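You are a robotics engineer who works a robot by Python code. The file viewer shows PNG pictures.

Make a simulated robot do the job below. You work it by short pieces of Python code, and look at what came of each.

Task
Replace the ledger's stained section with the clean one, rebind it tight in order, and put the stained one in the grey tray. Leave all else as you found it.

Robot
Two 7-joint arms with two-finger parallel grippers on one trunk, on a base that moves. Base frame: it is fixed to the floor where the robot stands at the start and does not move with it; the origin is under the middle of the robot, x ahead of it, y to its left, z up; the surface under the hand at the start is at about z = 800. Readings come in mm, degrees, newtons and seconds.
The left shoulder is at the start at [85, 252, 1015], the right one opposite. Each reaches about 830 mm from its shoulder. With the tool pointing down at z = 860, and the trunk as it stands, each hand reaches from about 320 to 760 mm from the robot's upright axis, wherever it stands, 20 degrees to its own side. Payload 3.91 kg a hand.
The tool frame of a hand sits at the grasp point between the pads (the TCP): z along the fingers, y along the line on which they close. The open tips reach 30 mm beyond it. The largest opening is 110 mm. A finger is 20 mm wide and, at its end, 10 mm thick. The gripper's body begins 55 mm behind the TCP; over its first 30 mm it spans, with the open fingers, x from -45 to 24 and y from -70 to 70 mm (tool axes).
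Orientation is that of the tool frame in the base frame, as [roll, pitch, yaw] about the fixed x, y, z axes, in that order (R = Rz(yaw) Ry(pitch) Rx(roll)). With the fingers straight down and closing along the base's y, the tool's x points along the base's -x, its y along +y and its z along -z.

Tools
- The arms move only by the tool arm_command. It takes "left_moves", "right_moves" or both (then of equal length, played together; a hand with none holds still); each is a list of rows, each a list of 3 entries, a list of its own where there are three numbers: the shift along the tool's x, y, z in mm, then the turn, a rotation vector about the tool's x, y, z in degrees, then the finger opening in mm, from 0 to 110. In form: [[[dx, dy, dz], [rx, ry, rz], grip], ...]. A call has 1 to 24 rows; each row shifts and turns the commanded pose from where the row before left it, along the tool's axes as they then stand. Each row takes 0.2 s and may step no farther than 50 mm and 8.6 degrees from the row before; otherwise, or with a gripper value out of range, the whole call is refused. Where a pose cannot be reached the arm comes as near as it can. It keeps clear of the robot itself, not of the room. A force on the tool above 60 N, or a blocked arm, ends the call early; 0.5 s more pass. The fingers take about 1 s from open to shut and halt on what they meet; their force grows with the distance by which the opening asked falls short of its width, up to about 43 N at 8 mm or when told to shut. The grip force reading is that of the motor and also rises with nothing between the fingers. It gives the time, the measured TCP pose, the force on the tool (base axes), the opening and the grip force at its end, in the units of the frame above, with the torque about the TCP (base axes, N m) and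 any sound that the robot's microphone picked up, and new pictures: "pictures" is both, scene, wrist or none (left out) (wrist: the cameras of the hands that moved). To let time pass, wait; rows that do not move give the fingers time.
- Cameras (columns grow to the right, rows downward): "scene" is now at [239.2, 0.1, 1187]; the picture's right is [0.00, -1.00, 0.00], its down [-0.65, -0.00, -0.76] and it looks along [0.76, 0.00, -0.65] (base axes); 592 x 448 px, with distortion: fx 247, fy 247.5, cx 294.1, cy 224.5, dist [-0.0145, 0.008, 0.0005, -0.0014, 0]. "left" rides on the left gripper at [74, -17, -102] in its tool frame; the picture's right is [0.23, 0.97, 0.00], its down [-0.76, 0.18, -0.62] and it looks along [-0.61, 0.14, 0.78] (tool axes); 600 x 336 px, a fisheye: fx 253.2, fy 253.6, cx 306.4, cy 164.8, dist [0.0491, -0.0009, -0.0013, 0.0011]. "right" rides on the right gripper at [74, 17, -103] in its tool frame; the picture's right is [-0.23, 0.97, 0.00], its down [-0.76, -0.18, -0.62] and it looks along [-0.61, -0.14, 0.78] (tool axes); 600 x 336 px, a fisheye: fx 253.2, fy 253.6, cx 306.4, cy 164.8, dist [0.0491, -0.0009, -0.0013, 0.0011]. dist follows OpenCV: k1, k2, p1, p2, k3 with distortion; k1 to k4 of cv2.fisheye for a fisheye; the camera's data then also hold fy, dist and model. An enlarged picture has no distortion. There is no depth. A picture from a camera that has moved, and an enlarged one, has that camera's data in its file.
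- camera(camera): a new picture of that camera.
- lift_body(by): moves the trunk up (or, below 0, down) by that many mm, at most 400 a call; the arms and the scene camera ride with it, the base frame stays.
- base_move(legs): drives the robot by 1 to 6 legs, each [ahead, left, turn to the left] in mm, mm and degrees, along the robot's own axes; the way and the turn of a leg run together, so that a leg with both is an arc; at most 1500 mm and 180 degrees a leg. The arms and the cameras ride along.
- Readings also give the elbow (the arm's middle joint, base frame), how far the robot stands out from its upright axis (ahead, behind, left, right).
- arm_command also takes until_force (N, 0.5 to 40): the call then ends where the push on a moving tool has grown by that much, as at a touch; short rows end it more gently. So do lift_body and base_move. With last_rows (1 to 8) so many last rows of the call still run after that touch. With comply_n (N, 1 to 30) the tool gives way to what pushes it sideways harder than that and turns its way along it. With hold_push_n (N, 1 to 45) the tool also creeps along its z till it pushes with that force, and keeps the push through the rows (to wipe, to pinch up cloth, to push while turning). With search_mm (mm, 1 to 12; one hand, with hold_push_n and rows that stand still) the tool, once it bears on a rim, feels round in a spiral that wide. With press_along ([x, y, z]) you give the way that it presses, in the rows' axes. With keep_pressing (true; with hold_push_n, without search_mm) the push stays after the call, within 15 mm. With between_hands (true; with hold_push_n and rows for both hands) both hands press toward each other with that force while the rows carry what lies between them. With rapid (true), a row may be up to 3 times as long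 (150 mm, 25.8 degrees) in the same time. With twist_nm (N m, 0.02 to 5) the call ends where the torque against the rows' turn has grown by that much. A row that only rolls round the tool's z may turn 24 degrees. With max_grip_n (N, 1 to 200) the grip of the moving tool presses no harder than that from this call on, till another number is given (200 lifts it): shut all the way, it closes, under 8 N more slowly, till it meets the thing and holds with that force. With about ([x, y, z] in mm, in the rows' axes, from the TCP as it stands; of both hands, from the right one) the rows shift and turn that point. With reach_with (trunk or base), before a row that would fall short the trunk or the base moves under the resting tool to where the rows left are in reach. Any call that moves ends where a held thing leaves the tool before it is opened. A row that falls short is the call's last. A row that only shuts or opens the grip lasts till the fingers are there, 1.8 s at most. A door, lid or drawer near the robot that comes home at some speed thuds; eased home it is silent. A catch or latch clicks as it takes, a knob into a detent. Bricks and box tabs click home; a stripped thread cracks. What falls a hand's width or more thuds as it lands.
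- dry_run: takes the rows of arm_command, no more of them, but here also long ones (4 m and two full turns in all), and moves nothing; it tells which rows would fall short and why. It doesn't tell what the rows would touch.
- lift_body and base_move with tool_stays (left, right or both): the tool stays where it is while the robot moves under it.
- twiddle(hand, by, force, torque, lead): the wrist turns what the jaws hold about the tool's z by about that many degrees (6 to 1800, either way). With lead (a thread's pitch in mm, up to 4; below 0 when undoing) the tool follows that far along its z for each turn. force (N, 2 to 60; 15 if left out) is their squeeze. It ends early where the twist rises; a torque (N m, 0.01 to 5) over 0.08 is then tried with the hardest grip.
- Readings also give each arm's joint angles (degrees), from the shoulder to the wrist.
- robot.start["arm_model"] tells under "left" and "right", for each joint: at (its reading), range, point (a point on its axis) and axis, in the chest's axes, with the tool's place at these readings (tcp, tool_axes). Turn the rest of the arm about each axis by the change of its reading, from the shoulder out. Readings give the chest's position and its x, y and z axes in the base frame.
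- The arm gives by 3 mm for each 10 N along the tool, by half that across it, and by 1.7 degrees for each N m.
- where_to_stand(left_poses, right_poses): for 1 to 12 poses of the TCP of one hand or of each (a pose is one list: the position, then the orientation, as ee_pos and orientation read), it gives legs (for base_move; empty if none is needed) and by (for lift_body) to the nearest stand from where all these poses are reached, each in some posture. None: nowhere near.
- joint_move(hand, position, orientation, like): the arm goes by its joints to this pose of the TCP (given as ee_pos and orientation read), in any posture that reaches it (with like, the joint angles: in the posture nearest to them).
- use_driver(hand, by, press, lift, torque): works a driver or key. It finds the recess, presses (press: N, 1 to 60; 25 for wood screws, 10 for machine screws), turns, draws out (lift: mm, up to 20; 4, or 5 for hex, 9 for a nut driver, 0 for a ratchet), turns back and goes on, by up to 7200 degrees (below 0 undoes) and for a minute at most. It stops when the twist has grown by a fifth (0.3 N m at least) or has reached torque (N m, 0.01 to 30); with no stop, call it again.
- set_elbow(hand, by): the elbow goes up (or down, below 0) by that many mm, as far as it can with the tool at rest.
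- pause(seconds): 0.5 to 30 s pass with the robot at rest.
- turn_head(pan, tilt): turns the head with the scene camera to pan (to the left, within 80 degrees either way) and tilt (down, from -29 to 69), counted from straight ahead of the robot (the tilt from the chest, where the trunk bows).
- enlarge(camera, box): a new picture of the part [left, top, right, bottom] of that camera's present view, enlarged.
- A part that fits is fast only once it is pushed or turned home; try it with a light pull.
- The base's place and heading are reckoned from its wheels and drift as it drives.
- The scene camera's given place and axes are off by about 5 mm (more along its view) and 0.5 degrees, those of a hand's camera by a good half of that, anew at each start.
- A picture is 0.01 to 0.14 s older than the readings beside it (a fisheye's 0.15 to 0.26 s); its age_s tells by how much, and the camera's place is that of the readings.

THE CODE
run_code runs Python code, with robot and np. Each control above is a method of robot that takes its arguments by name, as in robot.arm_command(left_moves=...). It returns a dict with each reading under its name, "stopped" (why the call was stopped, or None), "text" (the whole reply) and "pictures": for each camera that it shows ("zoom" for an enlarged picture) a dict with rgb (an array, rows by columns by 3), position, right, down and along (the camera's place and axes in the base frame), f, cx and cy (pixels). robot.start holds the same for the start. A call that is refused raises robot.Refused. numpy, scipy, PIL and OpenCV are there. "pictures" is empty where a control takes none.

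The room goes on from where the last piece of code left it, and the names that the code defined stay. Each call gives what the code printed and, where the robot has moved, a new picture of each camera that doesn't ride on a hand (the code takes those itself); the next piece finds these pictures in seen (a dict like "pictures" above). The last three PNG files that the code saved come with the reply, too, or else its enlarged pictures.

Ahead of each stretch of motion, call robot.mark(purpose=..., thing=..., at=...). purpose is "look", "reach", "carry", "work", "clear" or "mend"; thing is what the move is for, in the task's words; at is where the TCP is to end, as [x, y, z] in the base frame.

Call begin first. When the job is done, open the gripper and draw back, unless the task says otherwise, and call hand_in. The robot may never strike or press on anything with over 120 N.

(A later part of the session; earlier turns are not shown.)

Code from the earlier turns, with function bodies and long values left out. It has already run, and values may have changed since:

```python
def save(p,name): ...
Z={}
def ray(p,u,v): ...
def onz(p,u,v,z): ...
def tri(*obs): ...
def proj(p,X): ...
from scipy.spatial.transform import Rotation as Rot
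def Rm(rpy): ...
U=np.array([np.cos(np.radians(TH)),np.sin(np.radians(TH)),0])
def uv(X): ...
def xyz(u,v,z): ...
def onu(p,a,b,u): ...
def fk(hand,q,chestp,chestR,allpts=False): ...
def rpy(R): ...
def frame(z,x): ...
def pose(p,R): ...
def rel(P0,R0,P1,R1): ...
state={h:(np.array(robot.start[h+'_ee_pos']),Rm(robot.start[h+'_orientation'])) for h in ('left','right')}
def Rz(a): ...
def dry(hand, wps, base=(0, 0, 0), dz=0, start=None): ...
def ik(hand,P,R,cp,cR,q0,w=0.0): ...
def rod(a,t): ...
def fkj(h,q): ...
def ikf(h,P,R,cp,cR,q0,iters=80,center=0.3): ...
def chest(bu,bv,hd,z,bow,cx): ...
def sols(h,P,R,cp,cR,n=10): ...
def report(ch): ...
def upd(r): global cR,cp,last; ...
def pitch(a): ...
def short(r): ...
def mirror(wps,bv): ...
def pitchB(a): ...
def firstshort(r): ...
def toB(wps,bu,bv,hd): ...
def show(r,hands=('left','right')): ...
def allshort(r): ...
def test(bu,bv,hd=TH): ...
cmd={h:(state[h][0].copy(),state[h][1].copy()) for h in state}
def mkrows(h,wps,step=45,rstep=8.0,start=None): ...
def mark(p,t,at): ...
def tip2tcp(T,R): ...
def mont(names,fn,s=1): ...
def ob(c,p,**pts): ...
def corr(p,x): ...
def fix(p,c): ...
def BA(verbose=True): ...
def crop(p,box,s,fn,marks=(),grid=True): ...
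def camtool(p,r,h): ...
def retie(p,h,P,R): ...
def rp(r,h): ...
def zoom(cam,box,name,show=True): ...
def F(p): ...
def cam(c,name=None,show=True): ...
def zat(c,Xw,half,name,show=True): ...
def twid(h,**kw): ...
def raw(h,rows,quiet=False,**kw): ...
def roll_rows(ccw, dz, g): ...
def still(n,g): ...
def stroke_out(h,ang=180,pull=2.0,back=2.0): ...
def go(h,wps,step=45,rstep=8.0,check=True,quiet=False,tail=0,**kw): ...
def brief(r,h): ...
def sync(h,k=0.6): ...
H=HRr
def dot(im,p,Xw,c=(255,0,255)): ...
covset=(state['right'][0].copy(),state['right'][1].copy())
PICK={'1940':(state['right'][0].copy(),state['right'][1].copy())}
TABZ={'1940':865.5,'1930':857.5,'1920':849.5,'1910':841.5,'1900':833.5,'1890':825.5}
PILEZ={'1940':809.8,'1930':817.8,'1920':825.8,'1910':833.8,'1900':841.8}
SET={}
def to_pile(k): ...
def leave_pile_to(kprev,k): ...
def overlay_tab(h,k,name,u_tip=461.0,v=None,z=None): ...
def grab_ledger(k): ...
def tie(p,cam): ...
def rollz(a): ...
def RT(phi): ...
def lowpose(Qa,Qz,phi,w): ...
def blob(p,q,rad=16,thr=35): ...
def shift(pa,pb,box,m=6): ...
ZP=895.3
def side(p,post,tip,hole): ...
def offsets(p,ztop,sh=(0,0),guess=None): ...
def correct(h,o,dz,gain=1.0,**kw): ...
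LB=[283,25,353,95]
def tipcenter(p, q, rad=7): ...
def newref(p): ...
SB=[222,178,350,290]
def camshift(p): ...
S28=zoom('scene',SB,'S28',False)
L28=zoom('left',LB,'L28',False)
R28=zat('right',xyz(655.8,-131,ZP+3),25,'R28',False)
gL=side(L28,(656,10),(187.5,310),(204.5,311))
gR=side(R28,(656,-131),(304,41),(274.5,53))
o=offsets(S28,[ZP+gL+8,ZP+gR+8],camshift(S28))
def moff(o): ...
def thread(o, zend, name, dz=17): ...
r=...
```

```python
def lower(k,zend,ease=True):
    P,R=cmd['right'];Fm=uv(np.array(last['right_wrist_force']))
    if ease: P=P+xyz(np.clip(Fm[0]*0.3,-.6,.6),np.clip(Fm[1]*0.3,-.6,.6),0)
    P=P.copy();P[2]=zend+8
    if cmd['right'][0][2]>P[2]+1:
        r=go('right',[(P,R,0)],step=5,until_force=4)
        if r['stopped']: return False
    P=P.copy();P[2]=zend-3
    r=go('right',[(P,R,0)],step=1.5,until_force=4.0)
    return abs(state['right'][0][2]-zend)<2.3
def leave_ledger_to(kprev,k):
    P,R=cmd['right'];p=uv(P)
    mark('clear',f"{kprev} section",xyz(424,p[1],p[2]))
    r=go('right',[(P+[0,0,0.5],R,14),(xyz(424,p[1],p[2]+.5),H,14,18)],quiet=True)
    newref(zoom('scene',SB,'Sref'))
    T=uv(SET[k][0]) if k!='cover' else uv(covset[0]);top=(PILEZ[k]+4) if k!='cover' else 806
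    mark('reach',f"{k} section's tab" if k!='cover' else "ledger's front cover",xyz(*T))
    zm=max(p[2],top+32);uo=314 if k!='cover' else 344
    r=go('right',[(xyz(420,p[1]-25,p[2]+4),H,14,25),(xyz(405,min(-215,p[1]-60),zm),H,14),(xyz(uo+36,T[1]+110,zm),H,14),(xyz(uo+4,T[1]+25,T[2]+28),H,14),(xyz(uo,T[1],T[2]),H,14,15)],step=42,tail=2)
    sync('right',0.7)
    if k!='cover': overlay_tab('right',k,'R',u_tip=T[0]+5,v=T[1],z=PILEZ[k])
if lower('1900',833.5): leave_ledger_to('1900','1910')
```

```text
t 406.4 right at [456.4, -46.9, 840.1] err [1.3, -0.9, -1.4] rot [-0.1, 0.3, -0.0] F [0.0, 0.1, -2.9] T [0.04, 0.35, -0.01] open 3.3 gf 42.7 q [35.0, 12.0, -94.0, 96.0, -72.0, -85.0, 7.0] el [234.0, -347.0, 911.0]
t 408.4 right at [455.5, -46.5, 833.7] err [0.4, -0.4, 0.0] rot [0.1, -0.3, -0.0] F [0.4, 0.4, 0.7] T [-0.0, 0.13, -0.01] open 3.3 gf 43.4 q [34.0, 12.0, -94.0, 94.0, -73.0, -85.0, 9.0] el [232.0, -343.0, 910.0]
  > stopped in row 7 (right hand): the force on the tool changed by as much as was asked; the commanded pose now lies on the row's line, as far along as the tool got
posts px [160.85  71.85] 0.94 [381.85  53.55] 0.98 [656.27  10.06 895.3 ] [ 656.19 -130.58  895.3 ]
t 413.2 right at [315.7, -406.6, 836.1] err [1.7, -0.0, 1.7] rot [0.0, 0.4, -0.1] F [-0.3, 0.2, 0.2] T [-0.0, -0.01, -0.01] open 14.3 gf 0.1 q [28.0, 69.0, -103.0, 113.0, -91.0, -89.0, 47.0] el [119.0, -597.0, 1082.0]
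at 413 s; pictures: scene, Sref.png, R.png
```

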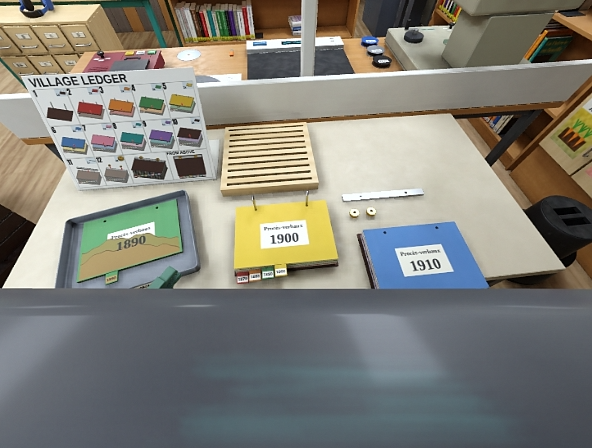

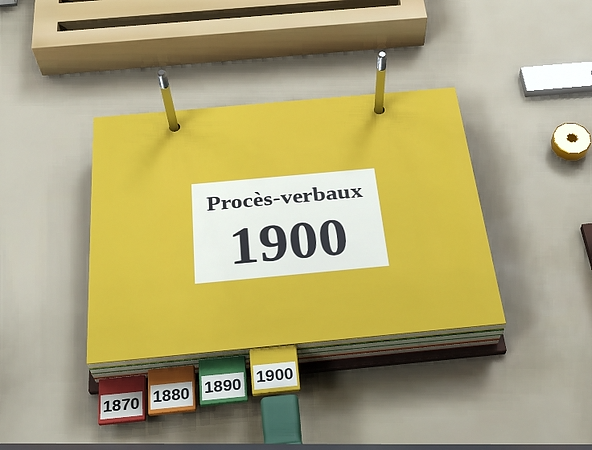

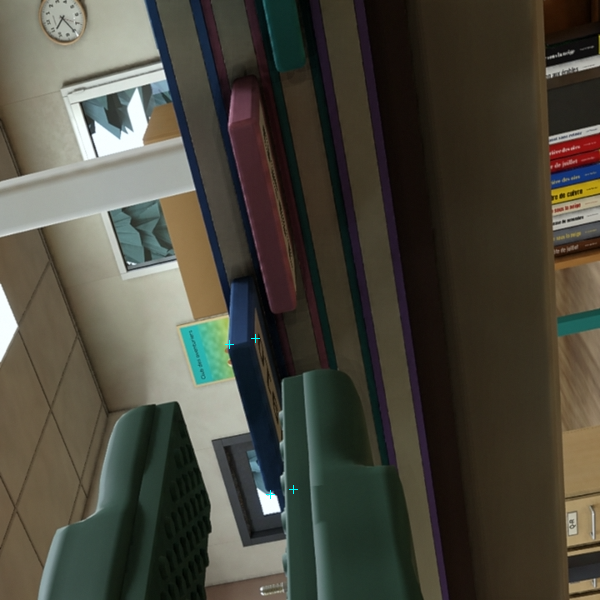

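```python
def fetch(k,zh=907.5):
    T=uv(SET[k][0]);z=PILEZ[k]
    r=go('right',[(xyz(T[0]-11,T[1],z),H,14,10),(xyz(T[0],T[1],z),H,14,4)],until_force=3.5)
    if r['stopped']: return False
    r=go('right',[(cmd['right'][0],H,0)],max_grip_n=200)
    if not 2.5<r['right_opening']<4.5: return False
    d=state['right'][0]-SET[k][0];G=uv(PICK[k][0]+d)
    mark('carry',f"{k} section",xyz(G[0],G[1],TABZ[k]))
    r=go('right',[(xyz(T[0],T[1],z+10),H,0,5),(xyz(T[0]+2,T[1]+2,z+38),H,0,15),(xyz(367,T[1]+24,888),H,0),(xyz(410,T[1]+100,912),H,0),(xyz(G[0]-3,G[1]-28,912),H,0),(xyz(G[0],G[1],zh),H,0,12)],step=35,tail=3)
    look();return True
def look():
    global S28,L28,R28
    S28=zoom('scene',SB,'S28',False);L28=zoom('left',LB,'L28',False)
    p=F(cam('right','_t',False));c=[(proj(p,xyz(656.2,v,ZP+3)),v) for v in (10,-130.6)]
    c=[a for a in c if 8<a[0][1]<200];print('  right camera posts',[(a[0].round(),a[1]) for a in c])
    Z['postv']=c[-1][1] if c else 10
    R28=zat('right',xyz(656.2,Z['postv'],ZP+3),25,'R28',False);mont(['L28','R28'],'m.png')
fetch('1910')
```

```text
t 415.1 right at [347.4, -406.3, 832.4] err [-1.0, 0.3, -1.4] rot [0.0, -0.3, 0.1] F [-0.1, 0.0, -0.3] T [0.01, -0.02, 0.02] open 14.3 gf 0.1 q [30.0, 68.0, -101.0, 112.0, -89.0, -85.0, 47.0] el [132.0, -593.0, 1077.0]
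t 415.7 right at [348.3, -406.4, 833.4] err [-0.1, 0.2, -0.4] rot [-0.0, -0.2, -0.1] F [-1.1, 0.3, 4.0] T [-0.0, 0.04, 0.0] open 3.4 gf 42.9 q [30.0, 68.0, -100.0, 112.0, -89.0, -85.0, 47.0] el [131.0, -594.0, 1075.0]
t 419.8 right at [454.2, -76.7, 907.6] err [-0.3, -0.1, 0.1] rot [-0.3, -0.1, 0.4] F [-0.7, -0.4, -2.4] T [-0.06, 0.32, 0.02] open 3.5 gf 42.7 q [38.0, 19.0, -94.0, 112.0, -69.0, -88.0, -2.0] el [243.0, -387.0, 921.0]
  right camera posts [(array([326., 117.]), 10), (array([303.,  10.]), -130.6)]
at 420 s; pictures: scene, m.png
```

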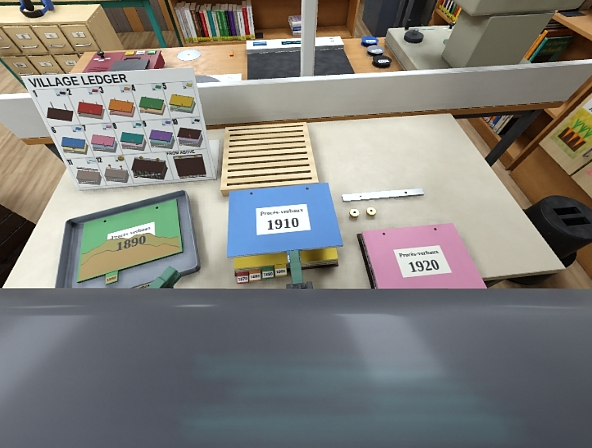

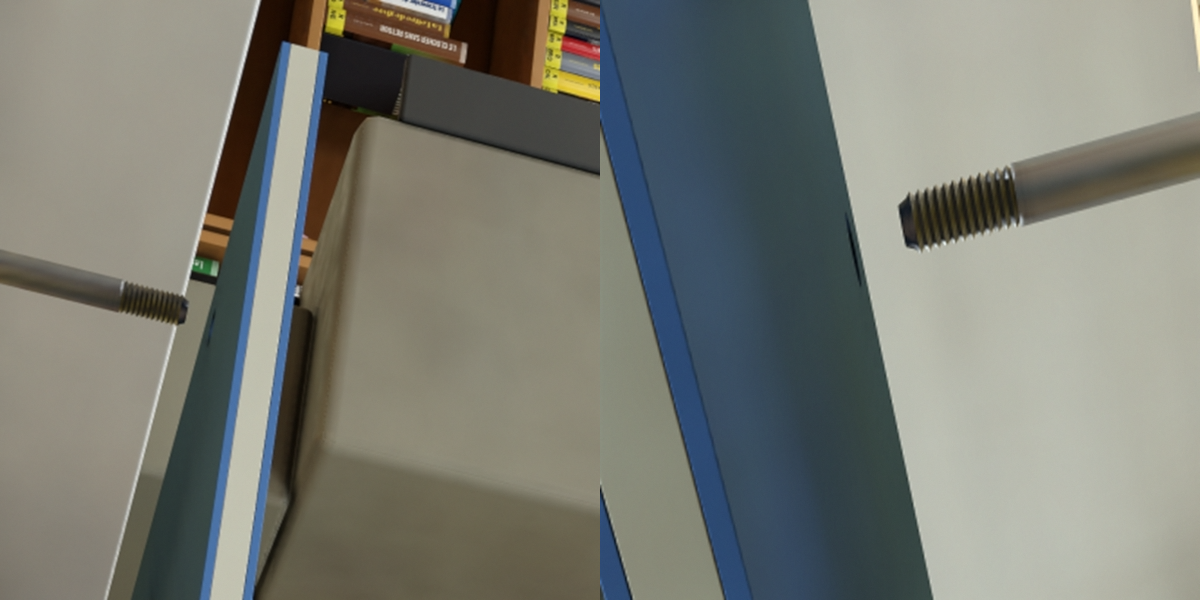

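```python
gL=side(L28,(656,10),(187.5,310),(210.5,329));gR=side(R28,(656,-131),(301,224),(254,249))
o=offsets(S28,[ZP+gL+8,ZP+gR+8],camshift(S28));print(moff(o))
```

```text
tip seen at [658.35  12.   896.34] gap 5.14 lateral -2.34 along [0.76 0.65]
  tip seen at [ 655.96 -130.42  897.77] gap 5.69 lateral 1.09 along [-0.07  1.  ]
  shifts (array([0.05, 0.05]), 1.0) (array([-0.05, -0.05]), 0.99) (array([-0.05,  0.15]), 1.0)
  L px [156.09  62.  ] (11.5, 9.5) hole [653.59  11.14 908.44] post [656.27  10.06] off [-2.68  1.08]
  R px [381.46  42.02] (12.0, 9.5) hole [ 654.21 -129.46  908.99] post [ 656.19 -130.58] off [-1.98  1.12]
(array([-2.33,  1.1 ]), np.float64(2.893520305529725))
at 420 s; pictures: none, as the robot has not moved
```

```python
o=[(a+np.array([-0.3,0]),b) for a,b in o]
r=correct('right',o,-2.5,tail=3);look()
```

```text
correct yaw -0.29 shift [ 2.55 -0.1 ]
t 420.9 right at [455.7, -77.7, 904.9] err [-1.4, -1.1, -0.1] rot [0.1, -0.1, -0.01] F [0.1, -0.2, -2.7] T [-0.06, 0.27, 0.03] open 3.5 gf 42.7 q [38.0, 18.0, -93.0, 112.0, -69.0, -88.0, -2.0] el [243.0, -383.0, 921.0]
  right camera posts [(array([325., 120.]), 10), (array([300.,  13.]), -130.6)]
at 421 s; pictures: scene, m.png
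```

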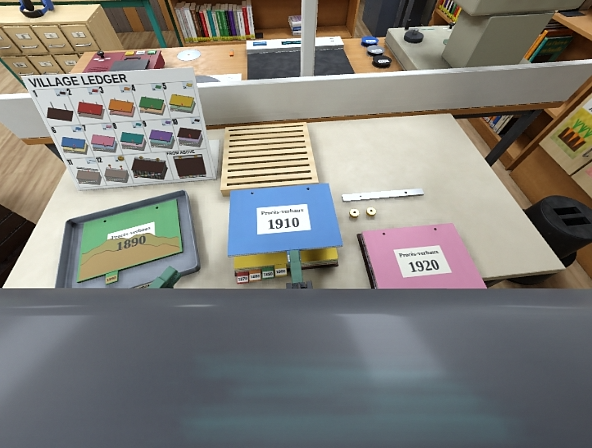

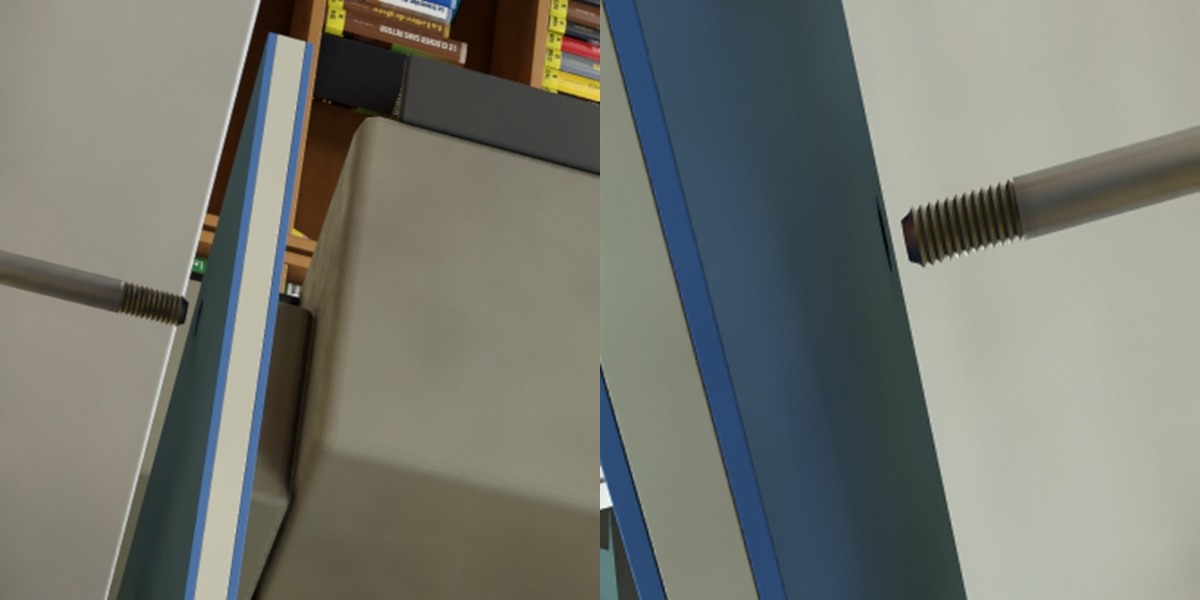

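```python
def thread(o,name='S',dz=16):
    m,_=moff(o);P,R=cmd['right'];P=P-xyz(*m,0)
    r=go('right',[(P+[0,0,-1],R,0,2),(P+[0,0,-dz],R,0,2)],until_force=2.0,tail=2)
    zoom('scene',SB,name);return r
gL=side(L28,(656,10),(187.5,310),(199,316));gR=side(R28,(656,-131),(305,238),(284,233))
o=offsets(S28,[ZP+gL+8,ZP+gR+8],camshift(S28));print(moff(o))
if moff(o)[1]<1.9: r=thread(o)
```

```text
tip seen at [658.35  12.   896.34] gap 2.43 lateral -0.55 along [0.76 0.65]
  tip seen at [ 656.03 -131.36  898.17] gap 2.18 lateral -0.99 along [-0.07  1.  ]
  shifts (array([0.05, 0.05]), 1.0) (array([-0.05, -0.05]), 1.0) (array([-0.05,  0.05]), 1.0)
  L px [160.21  60.3 ] (12.0, 9.5) hole [656.95   8.94 905.73] post [656.27  10.06] off [ 0.68 -1.12]
  R px [384.13  43.03] (12.25, 9.5) hole [ 656.16 -131.58  905.48] post [ 656.19 -130.58] off [-0.04 -0.99]
(array([ 0.32, -1.06]), np.float64(1.3087413354968003))
t 423.6 right at [455.2, -75.5, 889.1] err [-1.6, 0.1, 0.0] rot [-0.0, -0.1, 0.09] F [1.1, -0.9, -3.4] T [-0.02, 0.3, 0.0] open 3.5 gf 43.2 q [37.0, 18.0, -94.0, 109.0, -70.0, -87.0, 1.0] el [242.0, -382.0, 920.0]
  > stopped in row 11 (right hand): the force on the tool changed by as much as was asked; the commanded pose now lies on the row's line, as far along as the tool got
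at 424 s; pictures: scene, S.png
```

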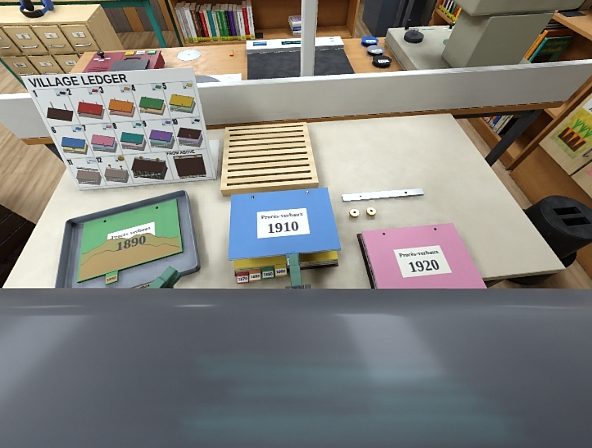

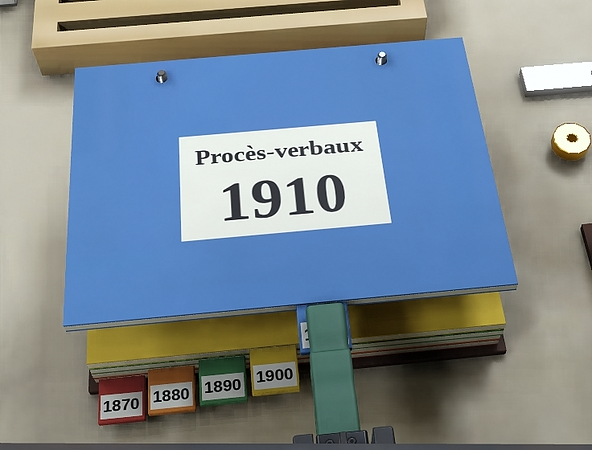

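```python
if lower('1910',841.5):
    leave_ledger_to('1910','1920')
    fetch('1920')
```

```text
t 425.6 right at [455.2, -75.7, 859.6] err [-1.8, 0.1, -0.0] rot [0.0, -0.0, -0.11] F [0.9, -0.1, -1.9] T [-0.02, 0.32, 0.01] open 3.5 gf 42.4 q [36.0, 17.0, -94.0, 103.0, -71.0, -86.0, 5.0] el [234.0, -374.0, 916.0]
  > stopped in row 7 (right hand): the force on the tool changed by as much as was asked; the commanded pose now lies on the row's line, as far along as the tool got
at 426 s; pictures: scene
```

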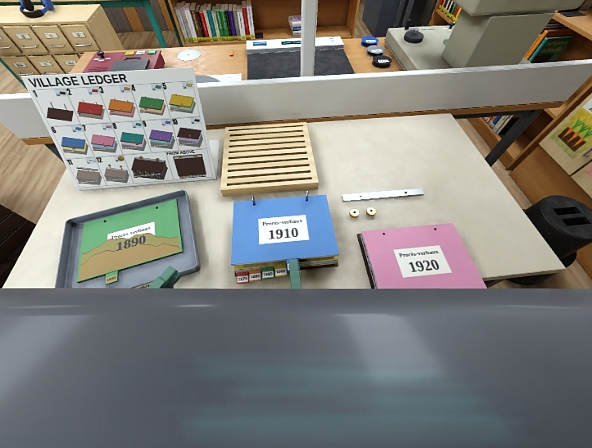

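```python
r=robot.pause(seconds=0.5);upd(r);brief(r,'right')
zoom('scene',[240,185,320,245],'S');zoom('right',[245,0,405,160],'R')
```

```text
t 426.1 right at [455.2, -75.7, 859.8] err [-1.8, 0.1, 0.2] rot [0.0, -0.0, -0.11] F [0.3, 0.3, -3.1] T [-0.06, 0.3, 0.04] open 3.5 gf 43.0 q [36.0, 17.0, -94.0, 103.0, -71.0, -86.0, 5.0] el [234.0, -374.0, 916.0]
at 426 s; pictures: scene, S.png, R.png
```

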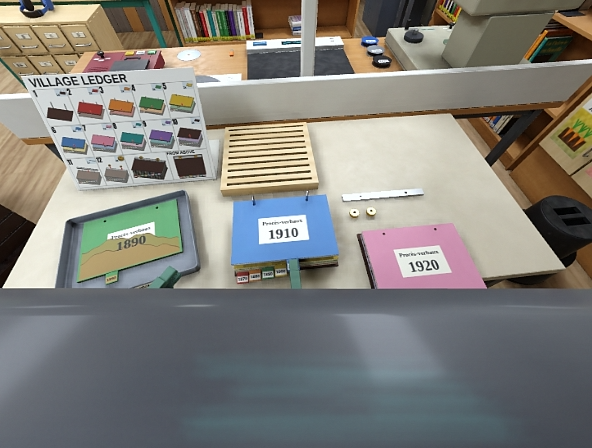

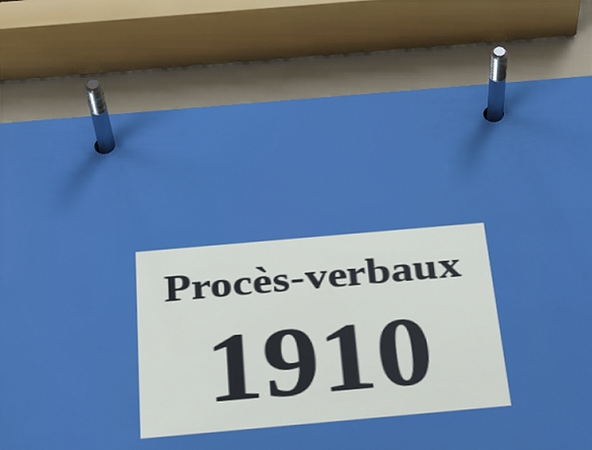

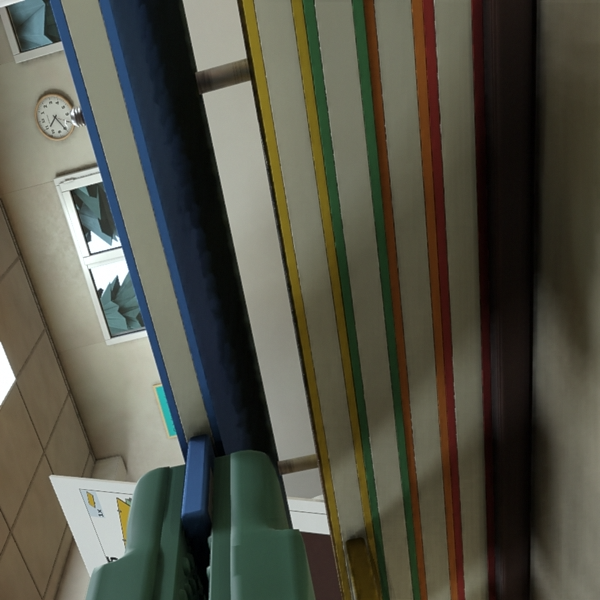

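```python
def lower(k,zend,ease=None):
    P,R=cmd['right'];Fm=uv(np.array(last['right_wrist_force']))
    P=P+(xyz(np.clip(Fm[0]*0.3,-.6,.6),np.clip(Fm[1]*0.3,-.6,.6),0) if ease is None else xyz(*ease,0))
    P=P.copy();P[2]=zend+8
    if cmd['right'][0][2]>P[2]+1:
        r=go('right',[(P,R,0)],step=5,until_force=7)
        if r['stopped']: return False
    P=P.copy();P[2]=zend-3
    r=go('right',[(P,R,0)],step=1.5,until_force=4.5)
    return abs(state['right'][0][2]-zend)<2.3
if lower('1910',841.5,(0,-0.7)):
    leave_ledger_to('1910','1920')
    fetch('1920')
```

```text
t 427.1 right at [455.7, -76.4, 849.4] err [-1.3, 0.1, -0.1] rot [-0.0, -0.1, -0.11] F [0.9, 0.2, -3.0] T [-0.05, 0.31, 0.0] open 3.5 gf 43.0 q [36.0, 17.0, -94.0, 101.0, -72.0, -86.0, 7.0] el [229.0, -373.0, 914.0]
t 429.4 right at [456.6, -76.6, 841.5] err [-0.4, -0.0, 0.0] rot [-0.1, -0.2, -0.01] F [0.7, -0.6, 1.2] T [-0.02, 0.19, 0.01] open 3.5 gf 43.3 q [35.0, 17.0, -94.0, 99.0, -72.0, -85.0, 9.0] el [231.0, -371.0, 914.0]
  > stopped in row 8 (right hand): the force on the tool changed by as much as was asked; the commanded pose now lies on the row's line, as far along as the tool got
posts px [160.85  71.85] 0.94 [381.75  53.65] 0.98 [656.22  10.07 895.3 ] [ 656.06 -130.52  895.3 ]
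t 434.0 right at [312.4, -435.6, 824.7] err [-1.6, 1.4, -0.4] rot [-0.0, -0.2, -0.1] F [-0.6, 0.7, -0.3] T [-0.02, 0.0, 0.01] open 14.5 gf 0.0 q [27.0, 70.0, -103.0, 108.0, -92.0, -89.0, 53.0] el [119.0, -601.0, 1090.0]
t 436.0 right at [348.5, -435.6, 826.5] err [0.3, 1.5, 0.7] rot [-0.0, -0.2, -0.1] F [-0.4, 0.5, 0.0] T [0.02, 0.01, 0.01] open 14.5 gf 0.0 q [32.0, 70.0, -103.0, 108.0, -89.0, -85.0, 53.0] el [129.0, -594.0, 1088.0]
t 436.6 right at [348.6, -435.6, 826.3] err [0.4, 1.5, 0.5] rot [-0.0, -0.1, -0.1] F [0.2, 0.3, -0.9] T [-0.01, -0.01, -0.01] open 3.5 gf 43.2 q [32.0, 70.0, -103.0, 108.0, -88.0, -85.0, 53.0] el [130.0, -597.0, 1088.0]
t 440.9 right at [454.1, -107.9, 907.9] err [-0.6, -0.7, 0.4] rot [-0.0, 0.2, 0.3] F [-0.1, -0.2, -3.3] T [-0.13, 0.27, 0.02] open 3.2 gf 43.7 q [39.0, 24.0, -94.0, 116.0, -68.0, -87.0, -1.0] el [240.0, -416.0, 934.0]
  right camera posts [(array([330., 136.]), 10), (array([308.,  37.]), -130.6)]
at 441 s; pictures: scene, Sref.png, R.png, m.png
```

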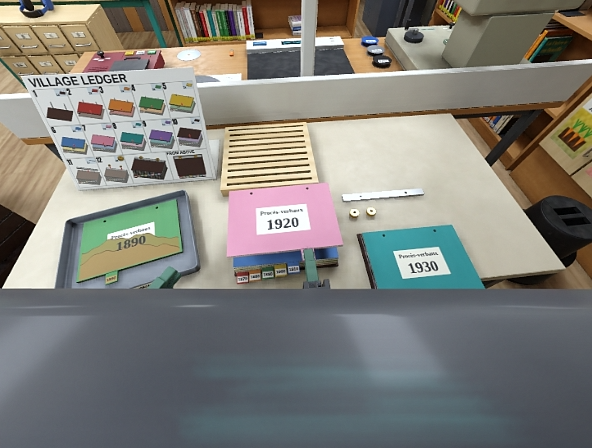

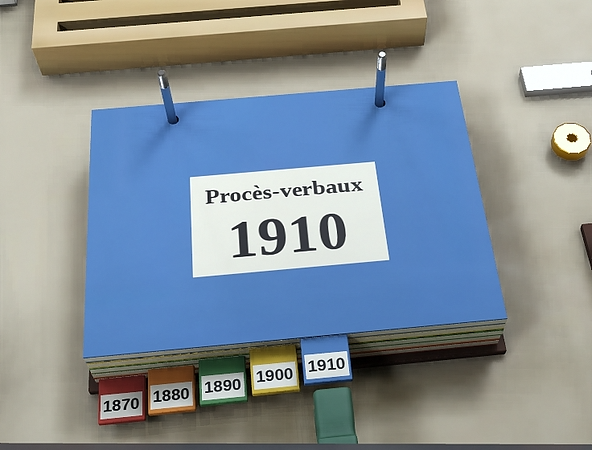

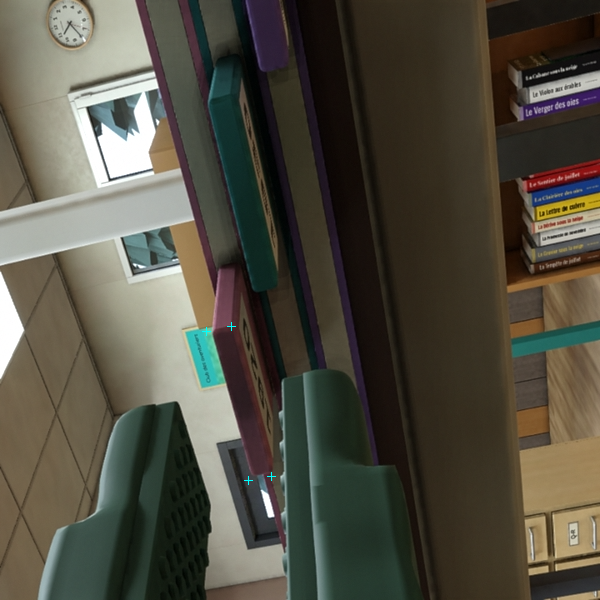

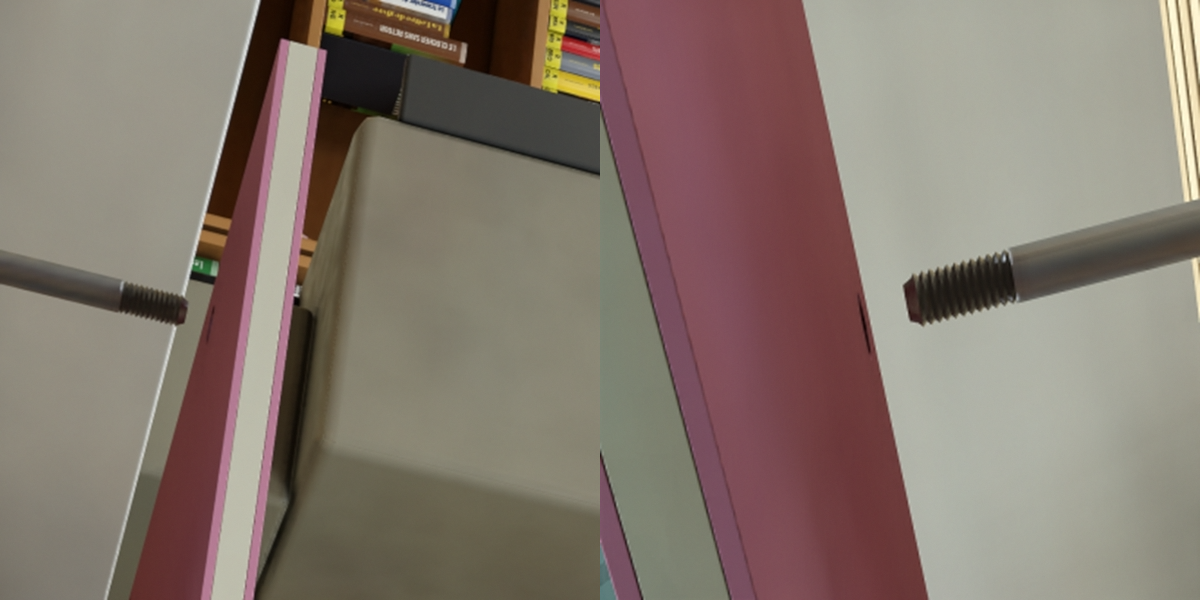

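```python
gL=side(L28,(656,10),(187.5,310),(210,325));gR=side(R28,(656,-131),(306,301),(265,324))
o=offsets(S28,[ZP+gL+8,ZP+gR+8],camshift(S28));print(moff(o))
r=correct('right',o,-(min(gL,gR)-2.6),gain=0.85,tail=3);look()
```

```text
tip seen at [658.36  12.01 896.33] gap 4.89 lateral -1.66 along [0.76 0.65]
  tip seen at [ 656.12 -131.69  897.76] gap 5.36 lateral 1.28 along [-0.17  0.99]
  shifts (array([-0.15,  0.05]), 0.99) (array([-0.05, -0.25]), 0.96) (array([-0.25,  0.45]), 0.98)
  L px [155.75  61.86] (12.0, 9.25) hole [653.8   11.34 908.19] post [656.22  10.07] off [-2.42  1.26]
  R px [381.03  41.74] (12.0, 9.5) hole [ 654.61 -129.34  908.66] post [ 656.06 -130.52] off [-1.46  1.18]
(array([-1.94,  1.22]), np.float64(2.728540137987197))
  correct yaw -0.33 shift [1.37 0.12]
t 442.0 right at [454.8, -108.4, 905.0] err [-1.2, -1.4, -0.2] rot [-0.2, 0.2, 0.13] F [0.2, -0.1, -1.4] T [-0.13, 0.31, -0.04] open 3.2 gf 42.8 q [39.0, 24.0, -94.0, 116.0, -68.0, -88.0, -1.0] el [242.0, -415.0, 932.0]
  right camera posts [(array([329., 139.]), 10), (array([307.,  39.]), -130.6)]
at 442 s; pictures: scene, m.png
```

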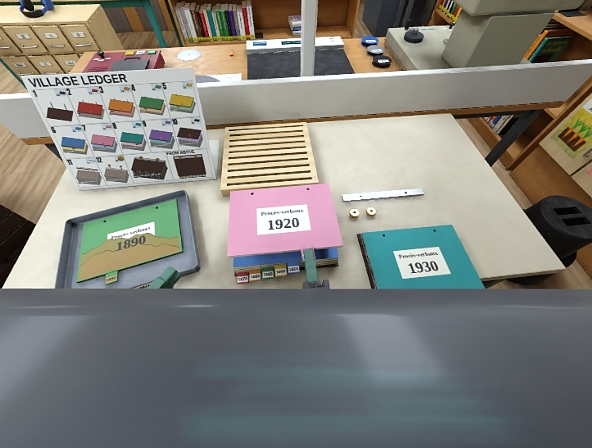

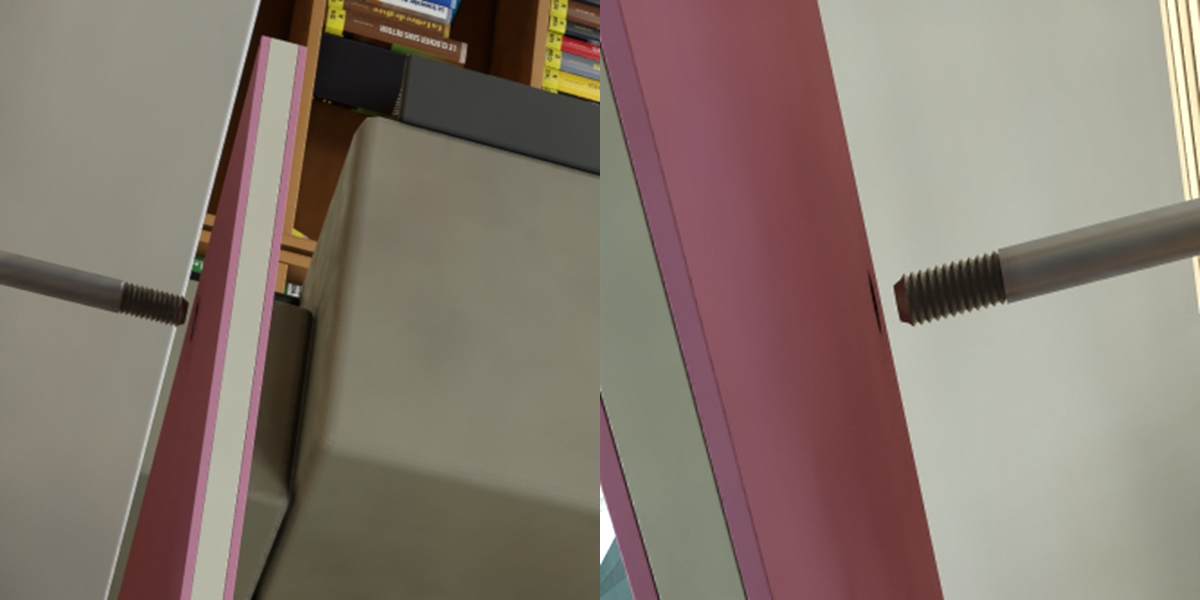

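```python
gL=side(L28,(656,10),(187.5,310),(194.5,320));gR=side(R28,(656,-131),(297.5,301),(275,301))
o=offsets(S28,[ZP+gL+8,ZP+gR+8],camshift(S28));print(moff(o))
def thread(o,name='S',dz=16,gain=0.8):
    m,_=moff(o);P,R=cmd['right'];P=P-gain*xyz(*m,0)
    r=go('right',[(P+[0,0,-0.5],R,0,2),(P+[0,0,-dz],R,0,2)],until_force=2.8,tail=2)
    zoom('scene',SB,name);return r
if moff(o)[1]<1.9: r=thread(o)
```

```text
tip seen at [658.35  12.   896.34] gap 1.72 lateral -1.45 along [0.76 0.65]
  tip seen at [ 656.24 -132.39  897.67] gap 2.65 lateral -0.6 along [-0.17  0.99]
  shifts (array([-0.15,  0.05]), 0.99) (array([ 0.05, -0.05]), 1.0) (array([-0.25,  0.45]), 0.98)
  L px [159.56  62.96] (11.75, 9.5) hole [655.4    9.45 905.02] post [656.22  10.07] off [-0.82 -0.62]
  R px [383.74  44.27] (11.5, 9.25) hole [ 654.73 -131.17  905.95] post [ 656.06 -130.52] off [-1.33 -0.65]
(array([-1.08, -0.63]), np.float64(1.4799625634361377))
t 444.4 right at [456.4, -106.7, 890.1] err [-0.5, -0.2, 0.9] rot [-0.2, 0.2, 0.13] F [-0.0, 0.3, -2.6] T [-0.09, 0.3, -0.01] open 3.2 gf 42.5 q [38.0, 24.0, -94.0, 113.0, -69.0, -87.0, 2.0] el [235.0, -410.0, 928.0]
at 444 s; pictures: scene, S.png
```

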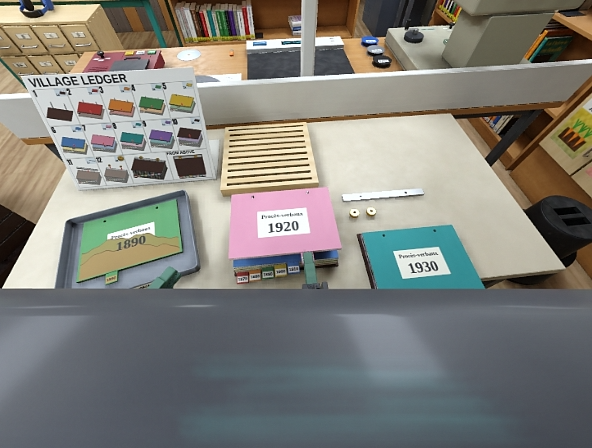

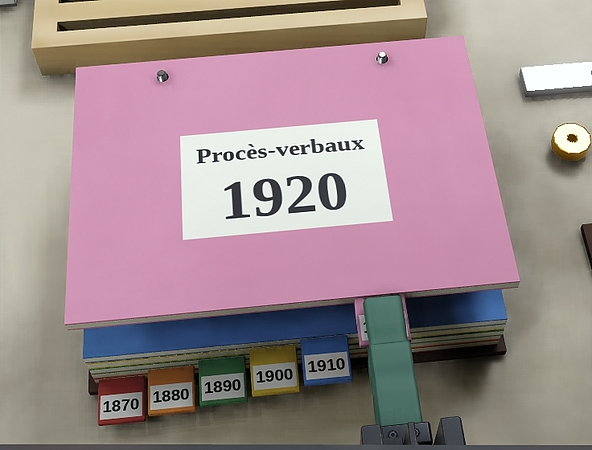

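```python
def fetch(k,zh=907.5,du=1.5,dyaw=-0.3):
    T=uv(SET[k][0]);z=PILEZ[k]
    r=go('right',[(xyz(T[0]-11,T[1],z),H,14,10),(xyz(T[0],T[1],z),H,14,4)],until_force=3.5)
    if r['stopped']: return False
    r=go('right',[(cmd['right'][0],H,0)],max_grip_n=200)
    if not 2.5<r['right_opening']<4.5: return False
    d=state['right'][0]-SET[k][0];G=uv(PICK[k][0]+d);G[0]+=du;Hh=Rz(dyaw)@H
    mark('carry',f"{k} section",xyz(G[0],G[1],TABZ[k]))
    r=go('right',[(xyz(T[0],T[1],z+10),H,0,5),(xyz(T[0]+2,T[1]+2,z+38),H,0,15),(xyz(367,T[1]+24,888),H,0),(xyz(410,T[1]+100,912),H,0),(xyz(G[0]-3,G[1]-28,912),Hh,0),(xyz(G[0],G[1],zh),Hh,0,12)],step=35,tail=3)
    look();return True
if lower('1920',849.5):
    leave_ledger_to('1920','1930')
    fetch('1930')
```

```text
t 446.2 right at [456.5, -107.2, 857.9] err [-0.4, -0.7, 0.4] rot [-0.2, 0.2, 0.13] F [0.6, 0.7, -2.0] T [-0.13, 0.32, 0.03] open 3.2 gf 43.0 q [37.0, 23.0, -95.0, 106.0, -70.0, -86.0, 7.0] el [233.0, -407.0, 926.0]
t 448.5 right at [455.5, -107.1, 849.8] err [-1.4, -0.6, 0.0] rot [0.1, -0.2, 0.13] F [0.2, 0.5, 0.7] T [-0.03, 0.11, 0.04] open 3.2 gf 43.2 q [37.0, 22.0, -95.0, 104.0, -71.0, -86.0, 9.0] el [230.0, -402.0, 924.0]
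  > stopped in row 8 (right hand): the force on the tool changed by as much as was asked; the commanded pose now lies on the row's line, as far along as the tool got
posts px [160.75  71.85] 0.93 [381.75  53.65] 0.98 [656.17   9.98 895.3 ] [ 656.01 -130.61  895.3 ]
t 453.2 right at [313.5, -468.8, 818.6] err [-0.5, -0.2, 0.0] rot [0.0, -0.1, 0.0] F [-0.1, -0.5, 0.1] T [0.01, -0.0, 0.05] open 14.2 gf 0.0 q [29.0, 72.0, -104.0, 104.0, -92.0, -89.0, 59.0] el [121.0, -601.0, 1096.0]
t 455.3 right at [348.4, -469.6, 817.4] err [-0.2, -1.0, -0.4] rot [0.1, -0.1, -0.1] F [0.5, 0.5, -0.3] T [-0.02, -0.01, -0.01] open 14.2 gf 0.0 q [34.0, 71.0, -104.0, 104.0, -89.0, -85.0, 59.0] el [133.0, -603.0, 1094.0]
t 455.8 right at [348.5, -469.8, 817.9] err [-0.1, -1.1, 0.1] rot [0.1, -0.1, -0.1] F [0.7, 0.7, 2.1] T [-0.04, 0.01, 0.0] open 3.5 gf 42.7 q [34.0, 72.0, -104.0, 104.0, -89.0, -85.0, 59.0] el [135.0, -602.0, 1098.0]
t 460.1 right at [457.5, -140.4, 907.4] err [-0.4, -1.1, -0.1] rot [-0.3, 0.2, 0.3] F [-0.3, -0.1, -1.6] T [-0.2, 0.27, -0.04] open 3.3 gf 43.1 q [41.0, 30.0, -95.0, 119.0, -67.0, -87.0, 2.0] el [240.0, -447.0, 946.0]
  right camera posts [(array([334., 157.]), 10), (array([314.,  65.]), -130.6)]
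at 460 s; pictures: scene, Sref.png, R.png, m.png
```

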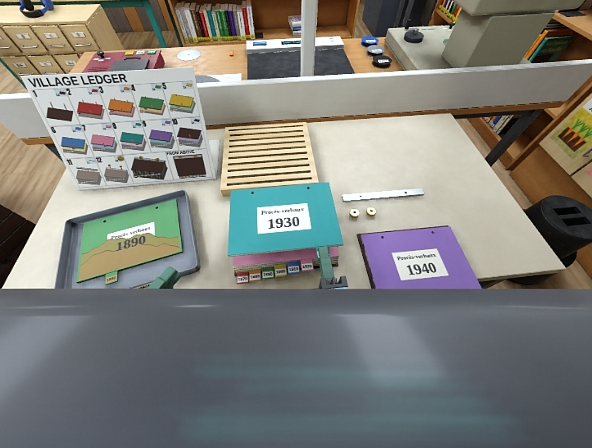

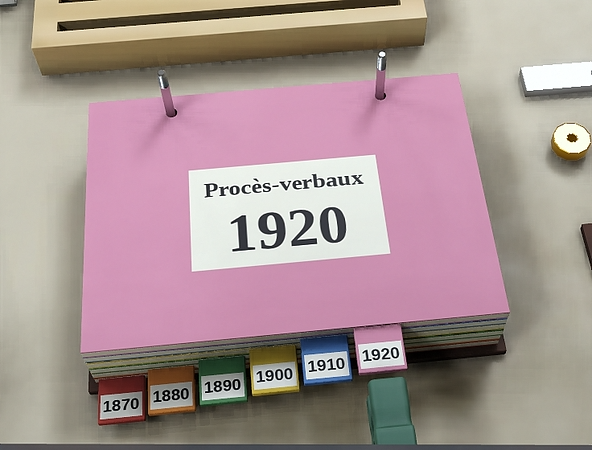

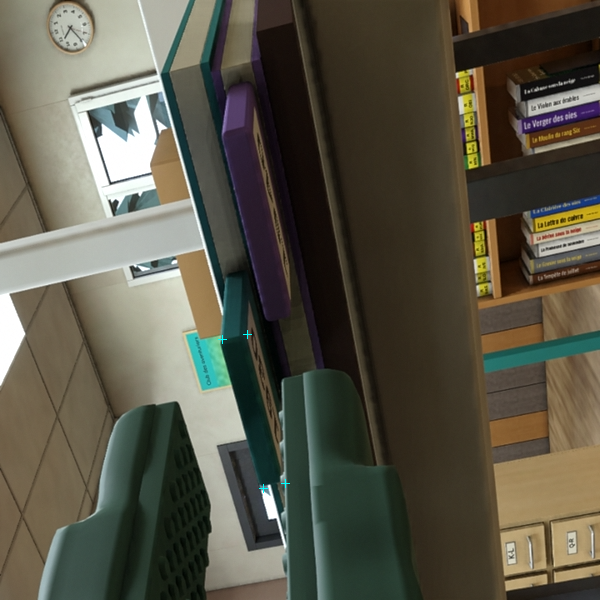

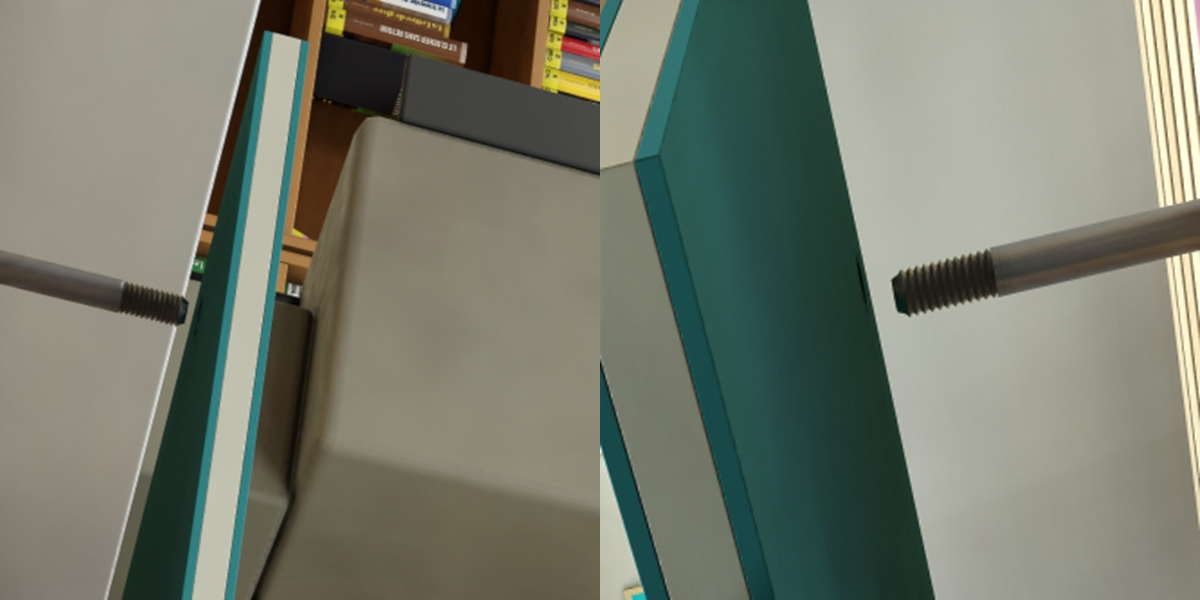

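```python
gL=side(L28,(656,10),(187.5,310),(198,314));gR=side(R28,(656,-131),(295,294),(262,281))
o=offsets(S28,[ZP+gL+8,ZP+gR+8],camshift(S28));print(moff(o))
```

```text
tip seen at [658.35  12.   896.34] gap 2.16 lateral -0.25 along [0.76 0.65]
  tip seen at [ 656.32 -132.12  898.46] gap 3.82 lateral -2.41 along [-0.27  0.96]
  shifts (array([-0.15,  0.05]), 0.99) (array([0.05, 0.05]), 0.99) (array([-0.15,  0.55]), 0.98)
  L px [161.04  59.1 ] (11.75, 9.75) hole [658.01   8.27 905.46] post [656.17   9.98] off [ 1.84 -1.7 ]
  R px [385.09  39.94] (12.0, 9.5) hole [ 657.16 -132.39  907.12] post [ 656.01 -130.61] off [ 1.15 -1.78]
(array([ 1.49, -1.74]), np.float64(2.5079760798647377))
at 460 s; pictures: none, as the robot has not moved
```

```python
r=correct('right',o,0.0,gain=0.9,tail=3);look()
```

```text
correct yaw 0.25 shift [-0.99  0.68]
t 461.0 right at [456.9, -137.4, 906.0] err [-0.0, 1.2, -1.5] rot [-0.2, 0.1, 0.05] F [1.1, -0.2, -2.2] T [-0.23, 0.3, 0.01] open 3.3 gf 43.3 q [41.0, 29.0, -95.0, 119.0, -68.0, -87.0, 2.0] el [242.0, -443.0, 946.0]
  right camera posts [(array([332., 155.]), 10), (array([312.,  62.]), -130.6)]
at 461 s; pictures: scene, m.png
```

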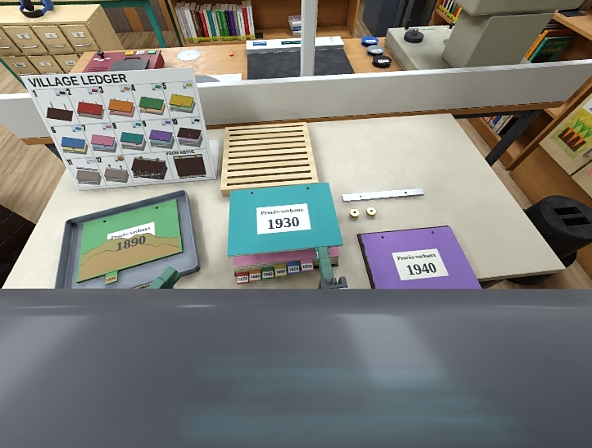

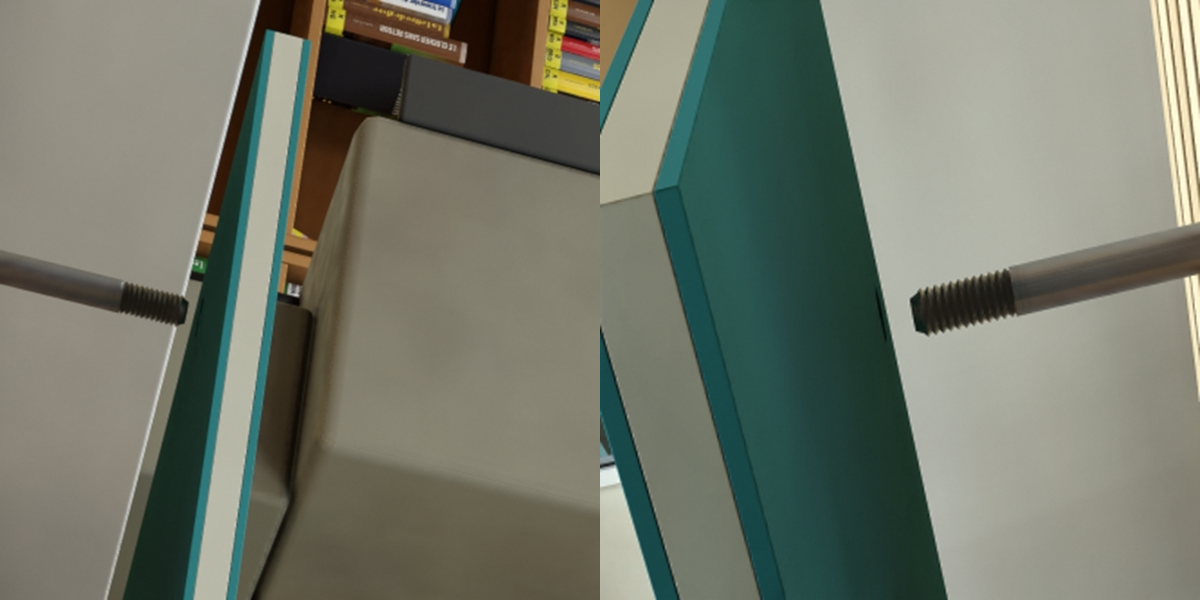

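```python
gL=side(L28,(656,10),(187.5,310),(199,313));gR=side(R28,(656,-131),(313,313),(282,314))
o=offsets(S28,[ZP+gL+8,ZP+gR+8],camshift(S28));print(moff(o))
if moff(o)[1]<1.9: r=thread(o,dz=17.5)
```

```text
tip seen at [658.28  11.94 896.35] gap 2.31 lateral -0.03 along [0.76 0.65]
  tip seen at [ 655.79 -130.23  896.61] gap 3.9 lateral -0.73 along [-0.26  0.96]
  shifts (array([-0.15,  0.05]), 0.99) (array([ 0.05, -0.05]), 0.99) (array([-0.15,  0.55]), 0.98)
  L px [159.37  60.14] (11.75, 9.5) hole [657.12   9.3  905.61] post [656.17   9.98] off [ 0.95 -0.68]
  R px [383.73  40.93] (12.0, 9.5) hole [ 656.33 -131.42  907.2 ] post [ 656.01 -130.61] off [ 0.32 -0.81]
(array([ 0.63, -0.74]), np.float64(1.1621278323934696))
t 463.6 right at [456.3, -137.9, 890.4] err [-0.0, 0.1, 0.4] rot [-0.1, -0.1, 0.05] F [1.3, 0.0, -2.7] T [-0.1, 0.19, 0.0] open 3.3 gf 43.1 q [40.0, 29.0, -95.0, 116.0, -69.0, -87.0, 5.0] el [235.0, -441.0, 943.0]
at 464 s; pictures: scene, S.png
```

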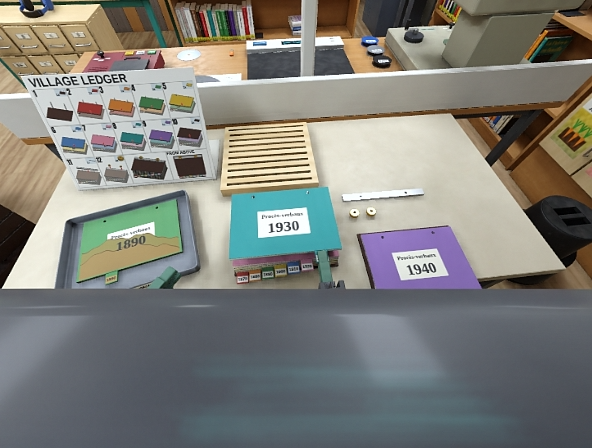

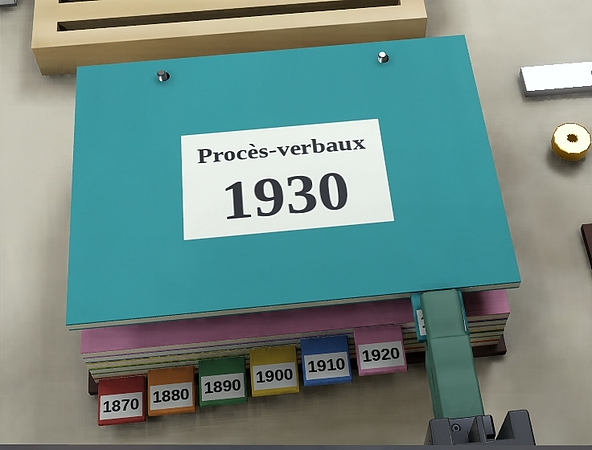

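```python
def Ru(a): return Rot.from_rotvec(U*np.radians(a)).as_matrix()
def fetch(k,zh=907.5,du=0.6,dyaw=-0.15,droll=0.0):
    T=uv(SET[k][0]);z=PILEZ[k]
    r=go('right',[(xyz(T[0]-11,T[1],z),H,14,10),(xyz(T[0],T[1],z),H,14,4)],until_force=3.5)
    if r['stopped']: return False
    r=go('right',[(cmd['right'][0],H,0)],max_grip_n=200)
    if not 2.5<r['right_opening']<4.5: return False
    d=state['right'][0]-SET[k][0];G=uv(PICK[k][0]+d);G[0]+=du;Hh=Rz(dyaw)@Ru(droll)@H
    mark('carry',f"{k} section",xyz(G[0],G[1],TABZ[k]))
    r=go('right',[(xyz(T[0],T[1],z+10),H,0,5),(xyz(T[0]+2,T[1]+2,z+38),Hh,0,15),(xyz(367,T[1]+24,892),Hh,0),(xyz(410,T[1]+100,913),Hh,0),(xyz(G[0]-3,G[1]-28,913),Hh,0),(xyz(G[0],G[1],zh),Hh,0,12)],step=35,tail=3)
    look();return True
if lower('1930',857.5):
    leave_ledger_to('1930','1940')
    fetch('1940',zh=908,droll=0.8)
```

```text
t 465.2 right at [456.3, -138.1, 873.3] err [-0.3, -0.1, -0.0] rot [-0.2, -2.1, 0.05] F [-0.7, -1.8, -2.6] T [-0.24, 0.37, 0.09] open 3.3 gf 43.4 q [39.0, 28.0, -96.0, 111.0, -72.0, -87.0, 9.0] el [237.0, -434.0, 940.0]
  > stopped in row 5 (right hand): the force on the tool changed by as much as was asked; the commanded pose now lies on the row's line, as far along as the tool got
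at 465 s; pictures: scene
```

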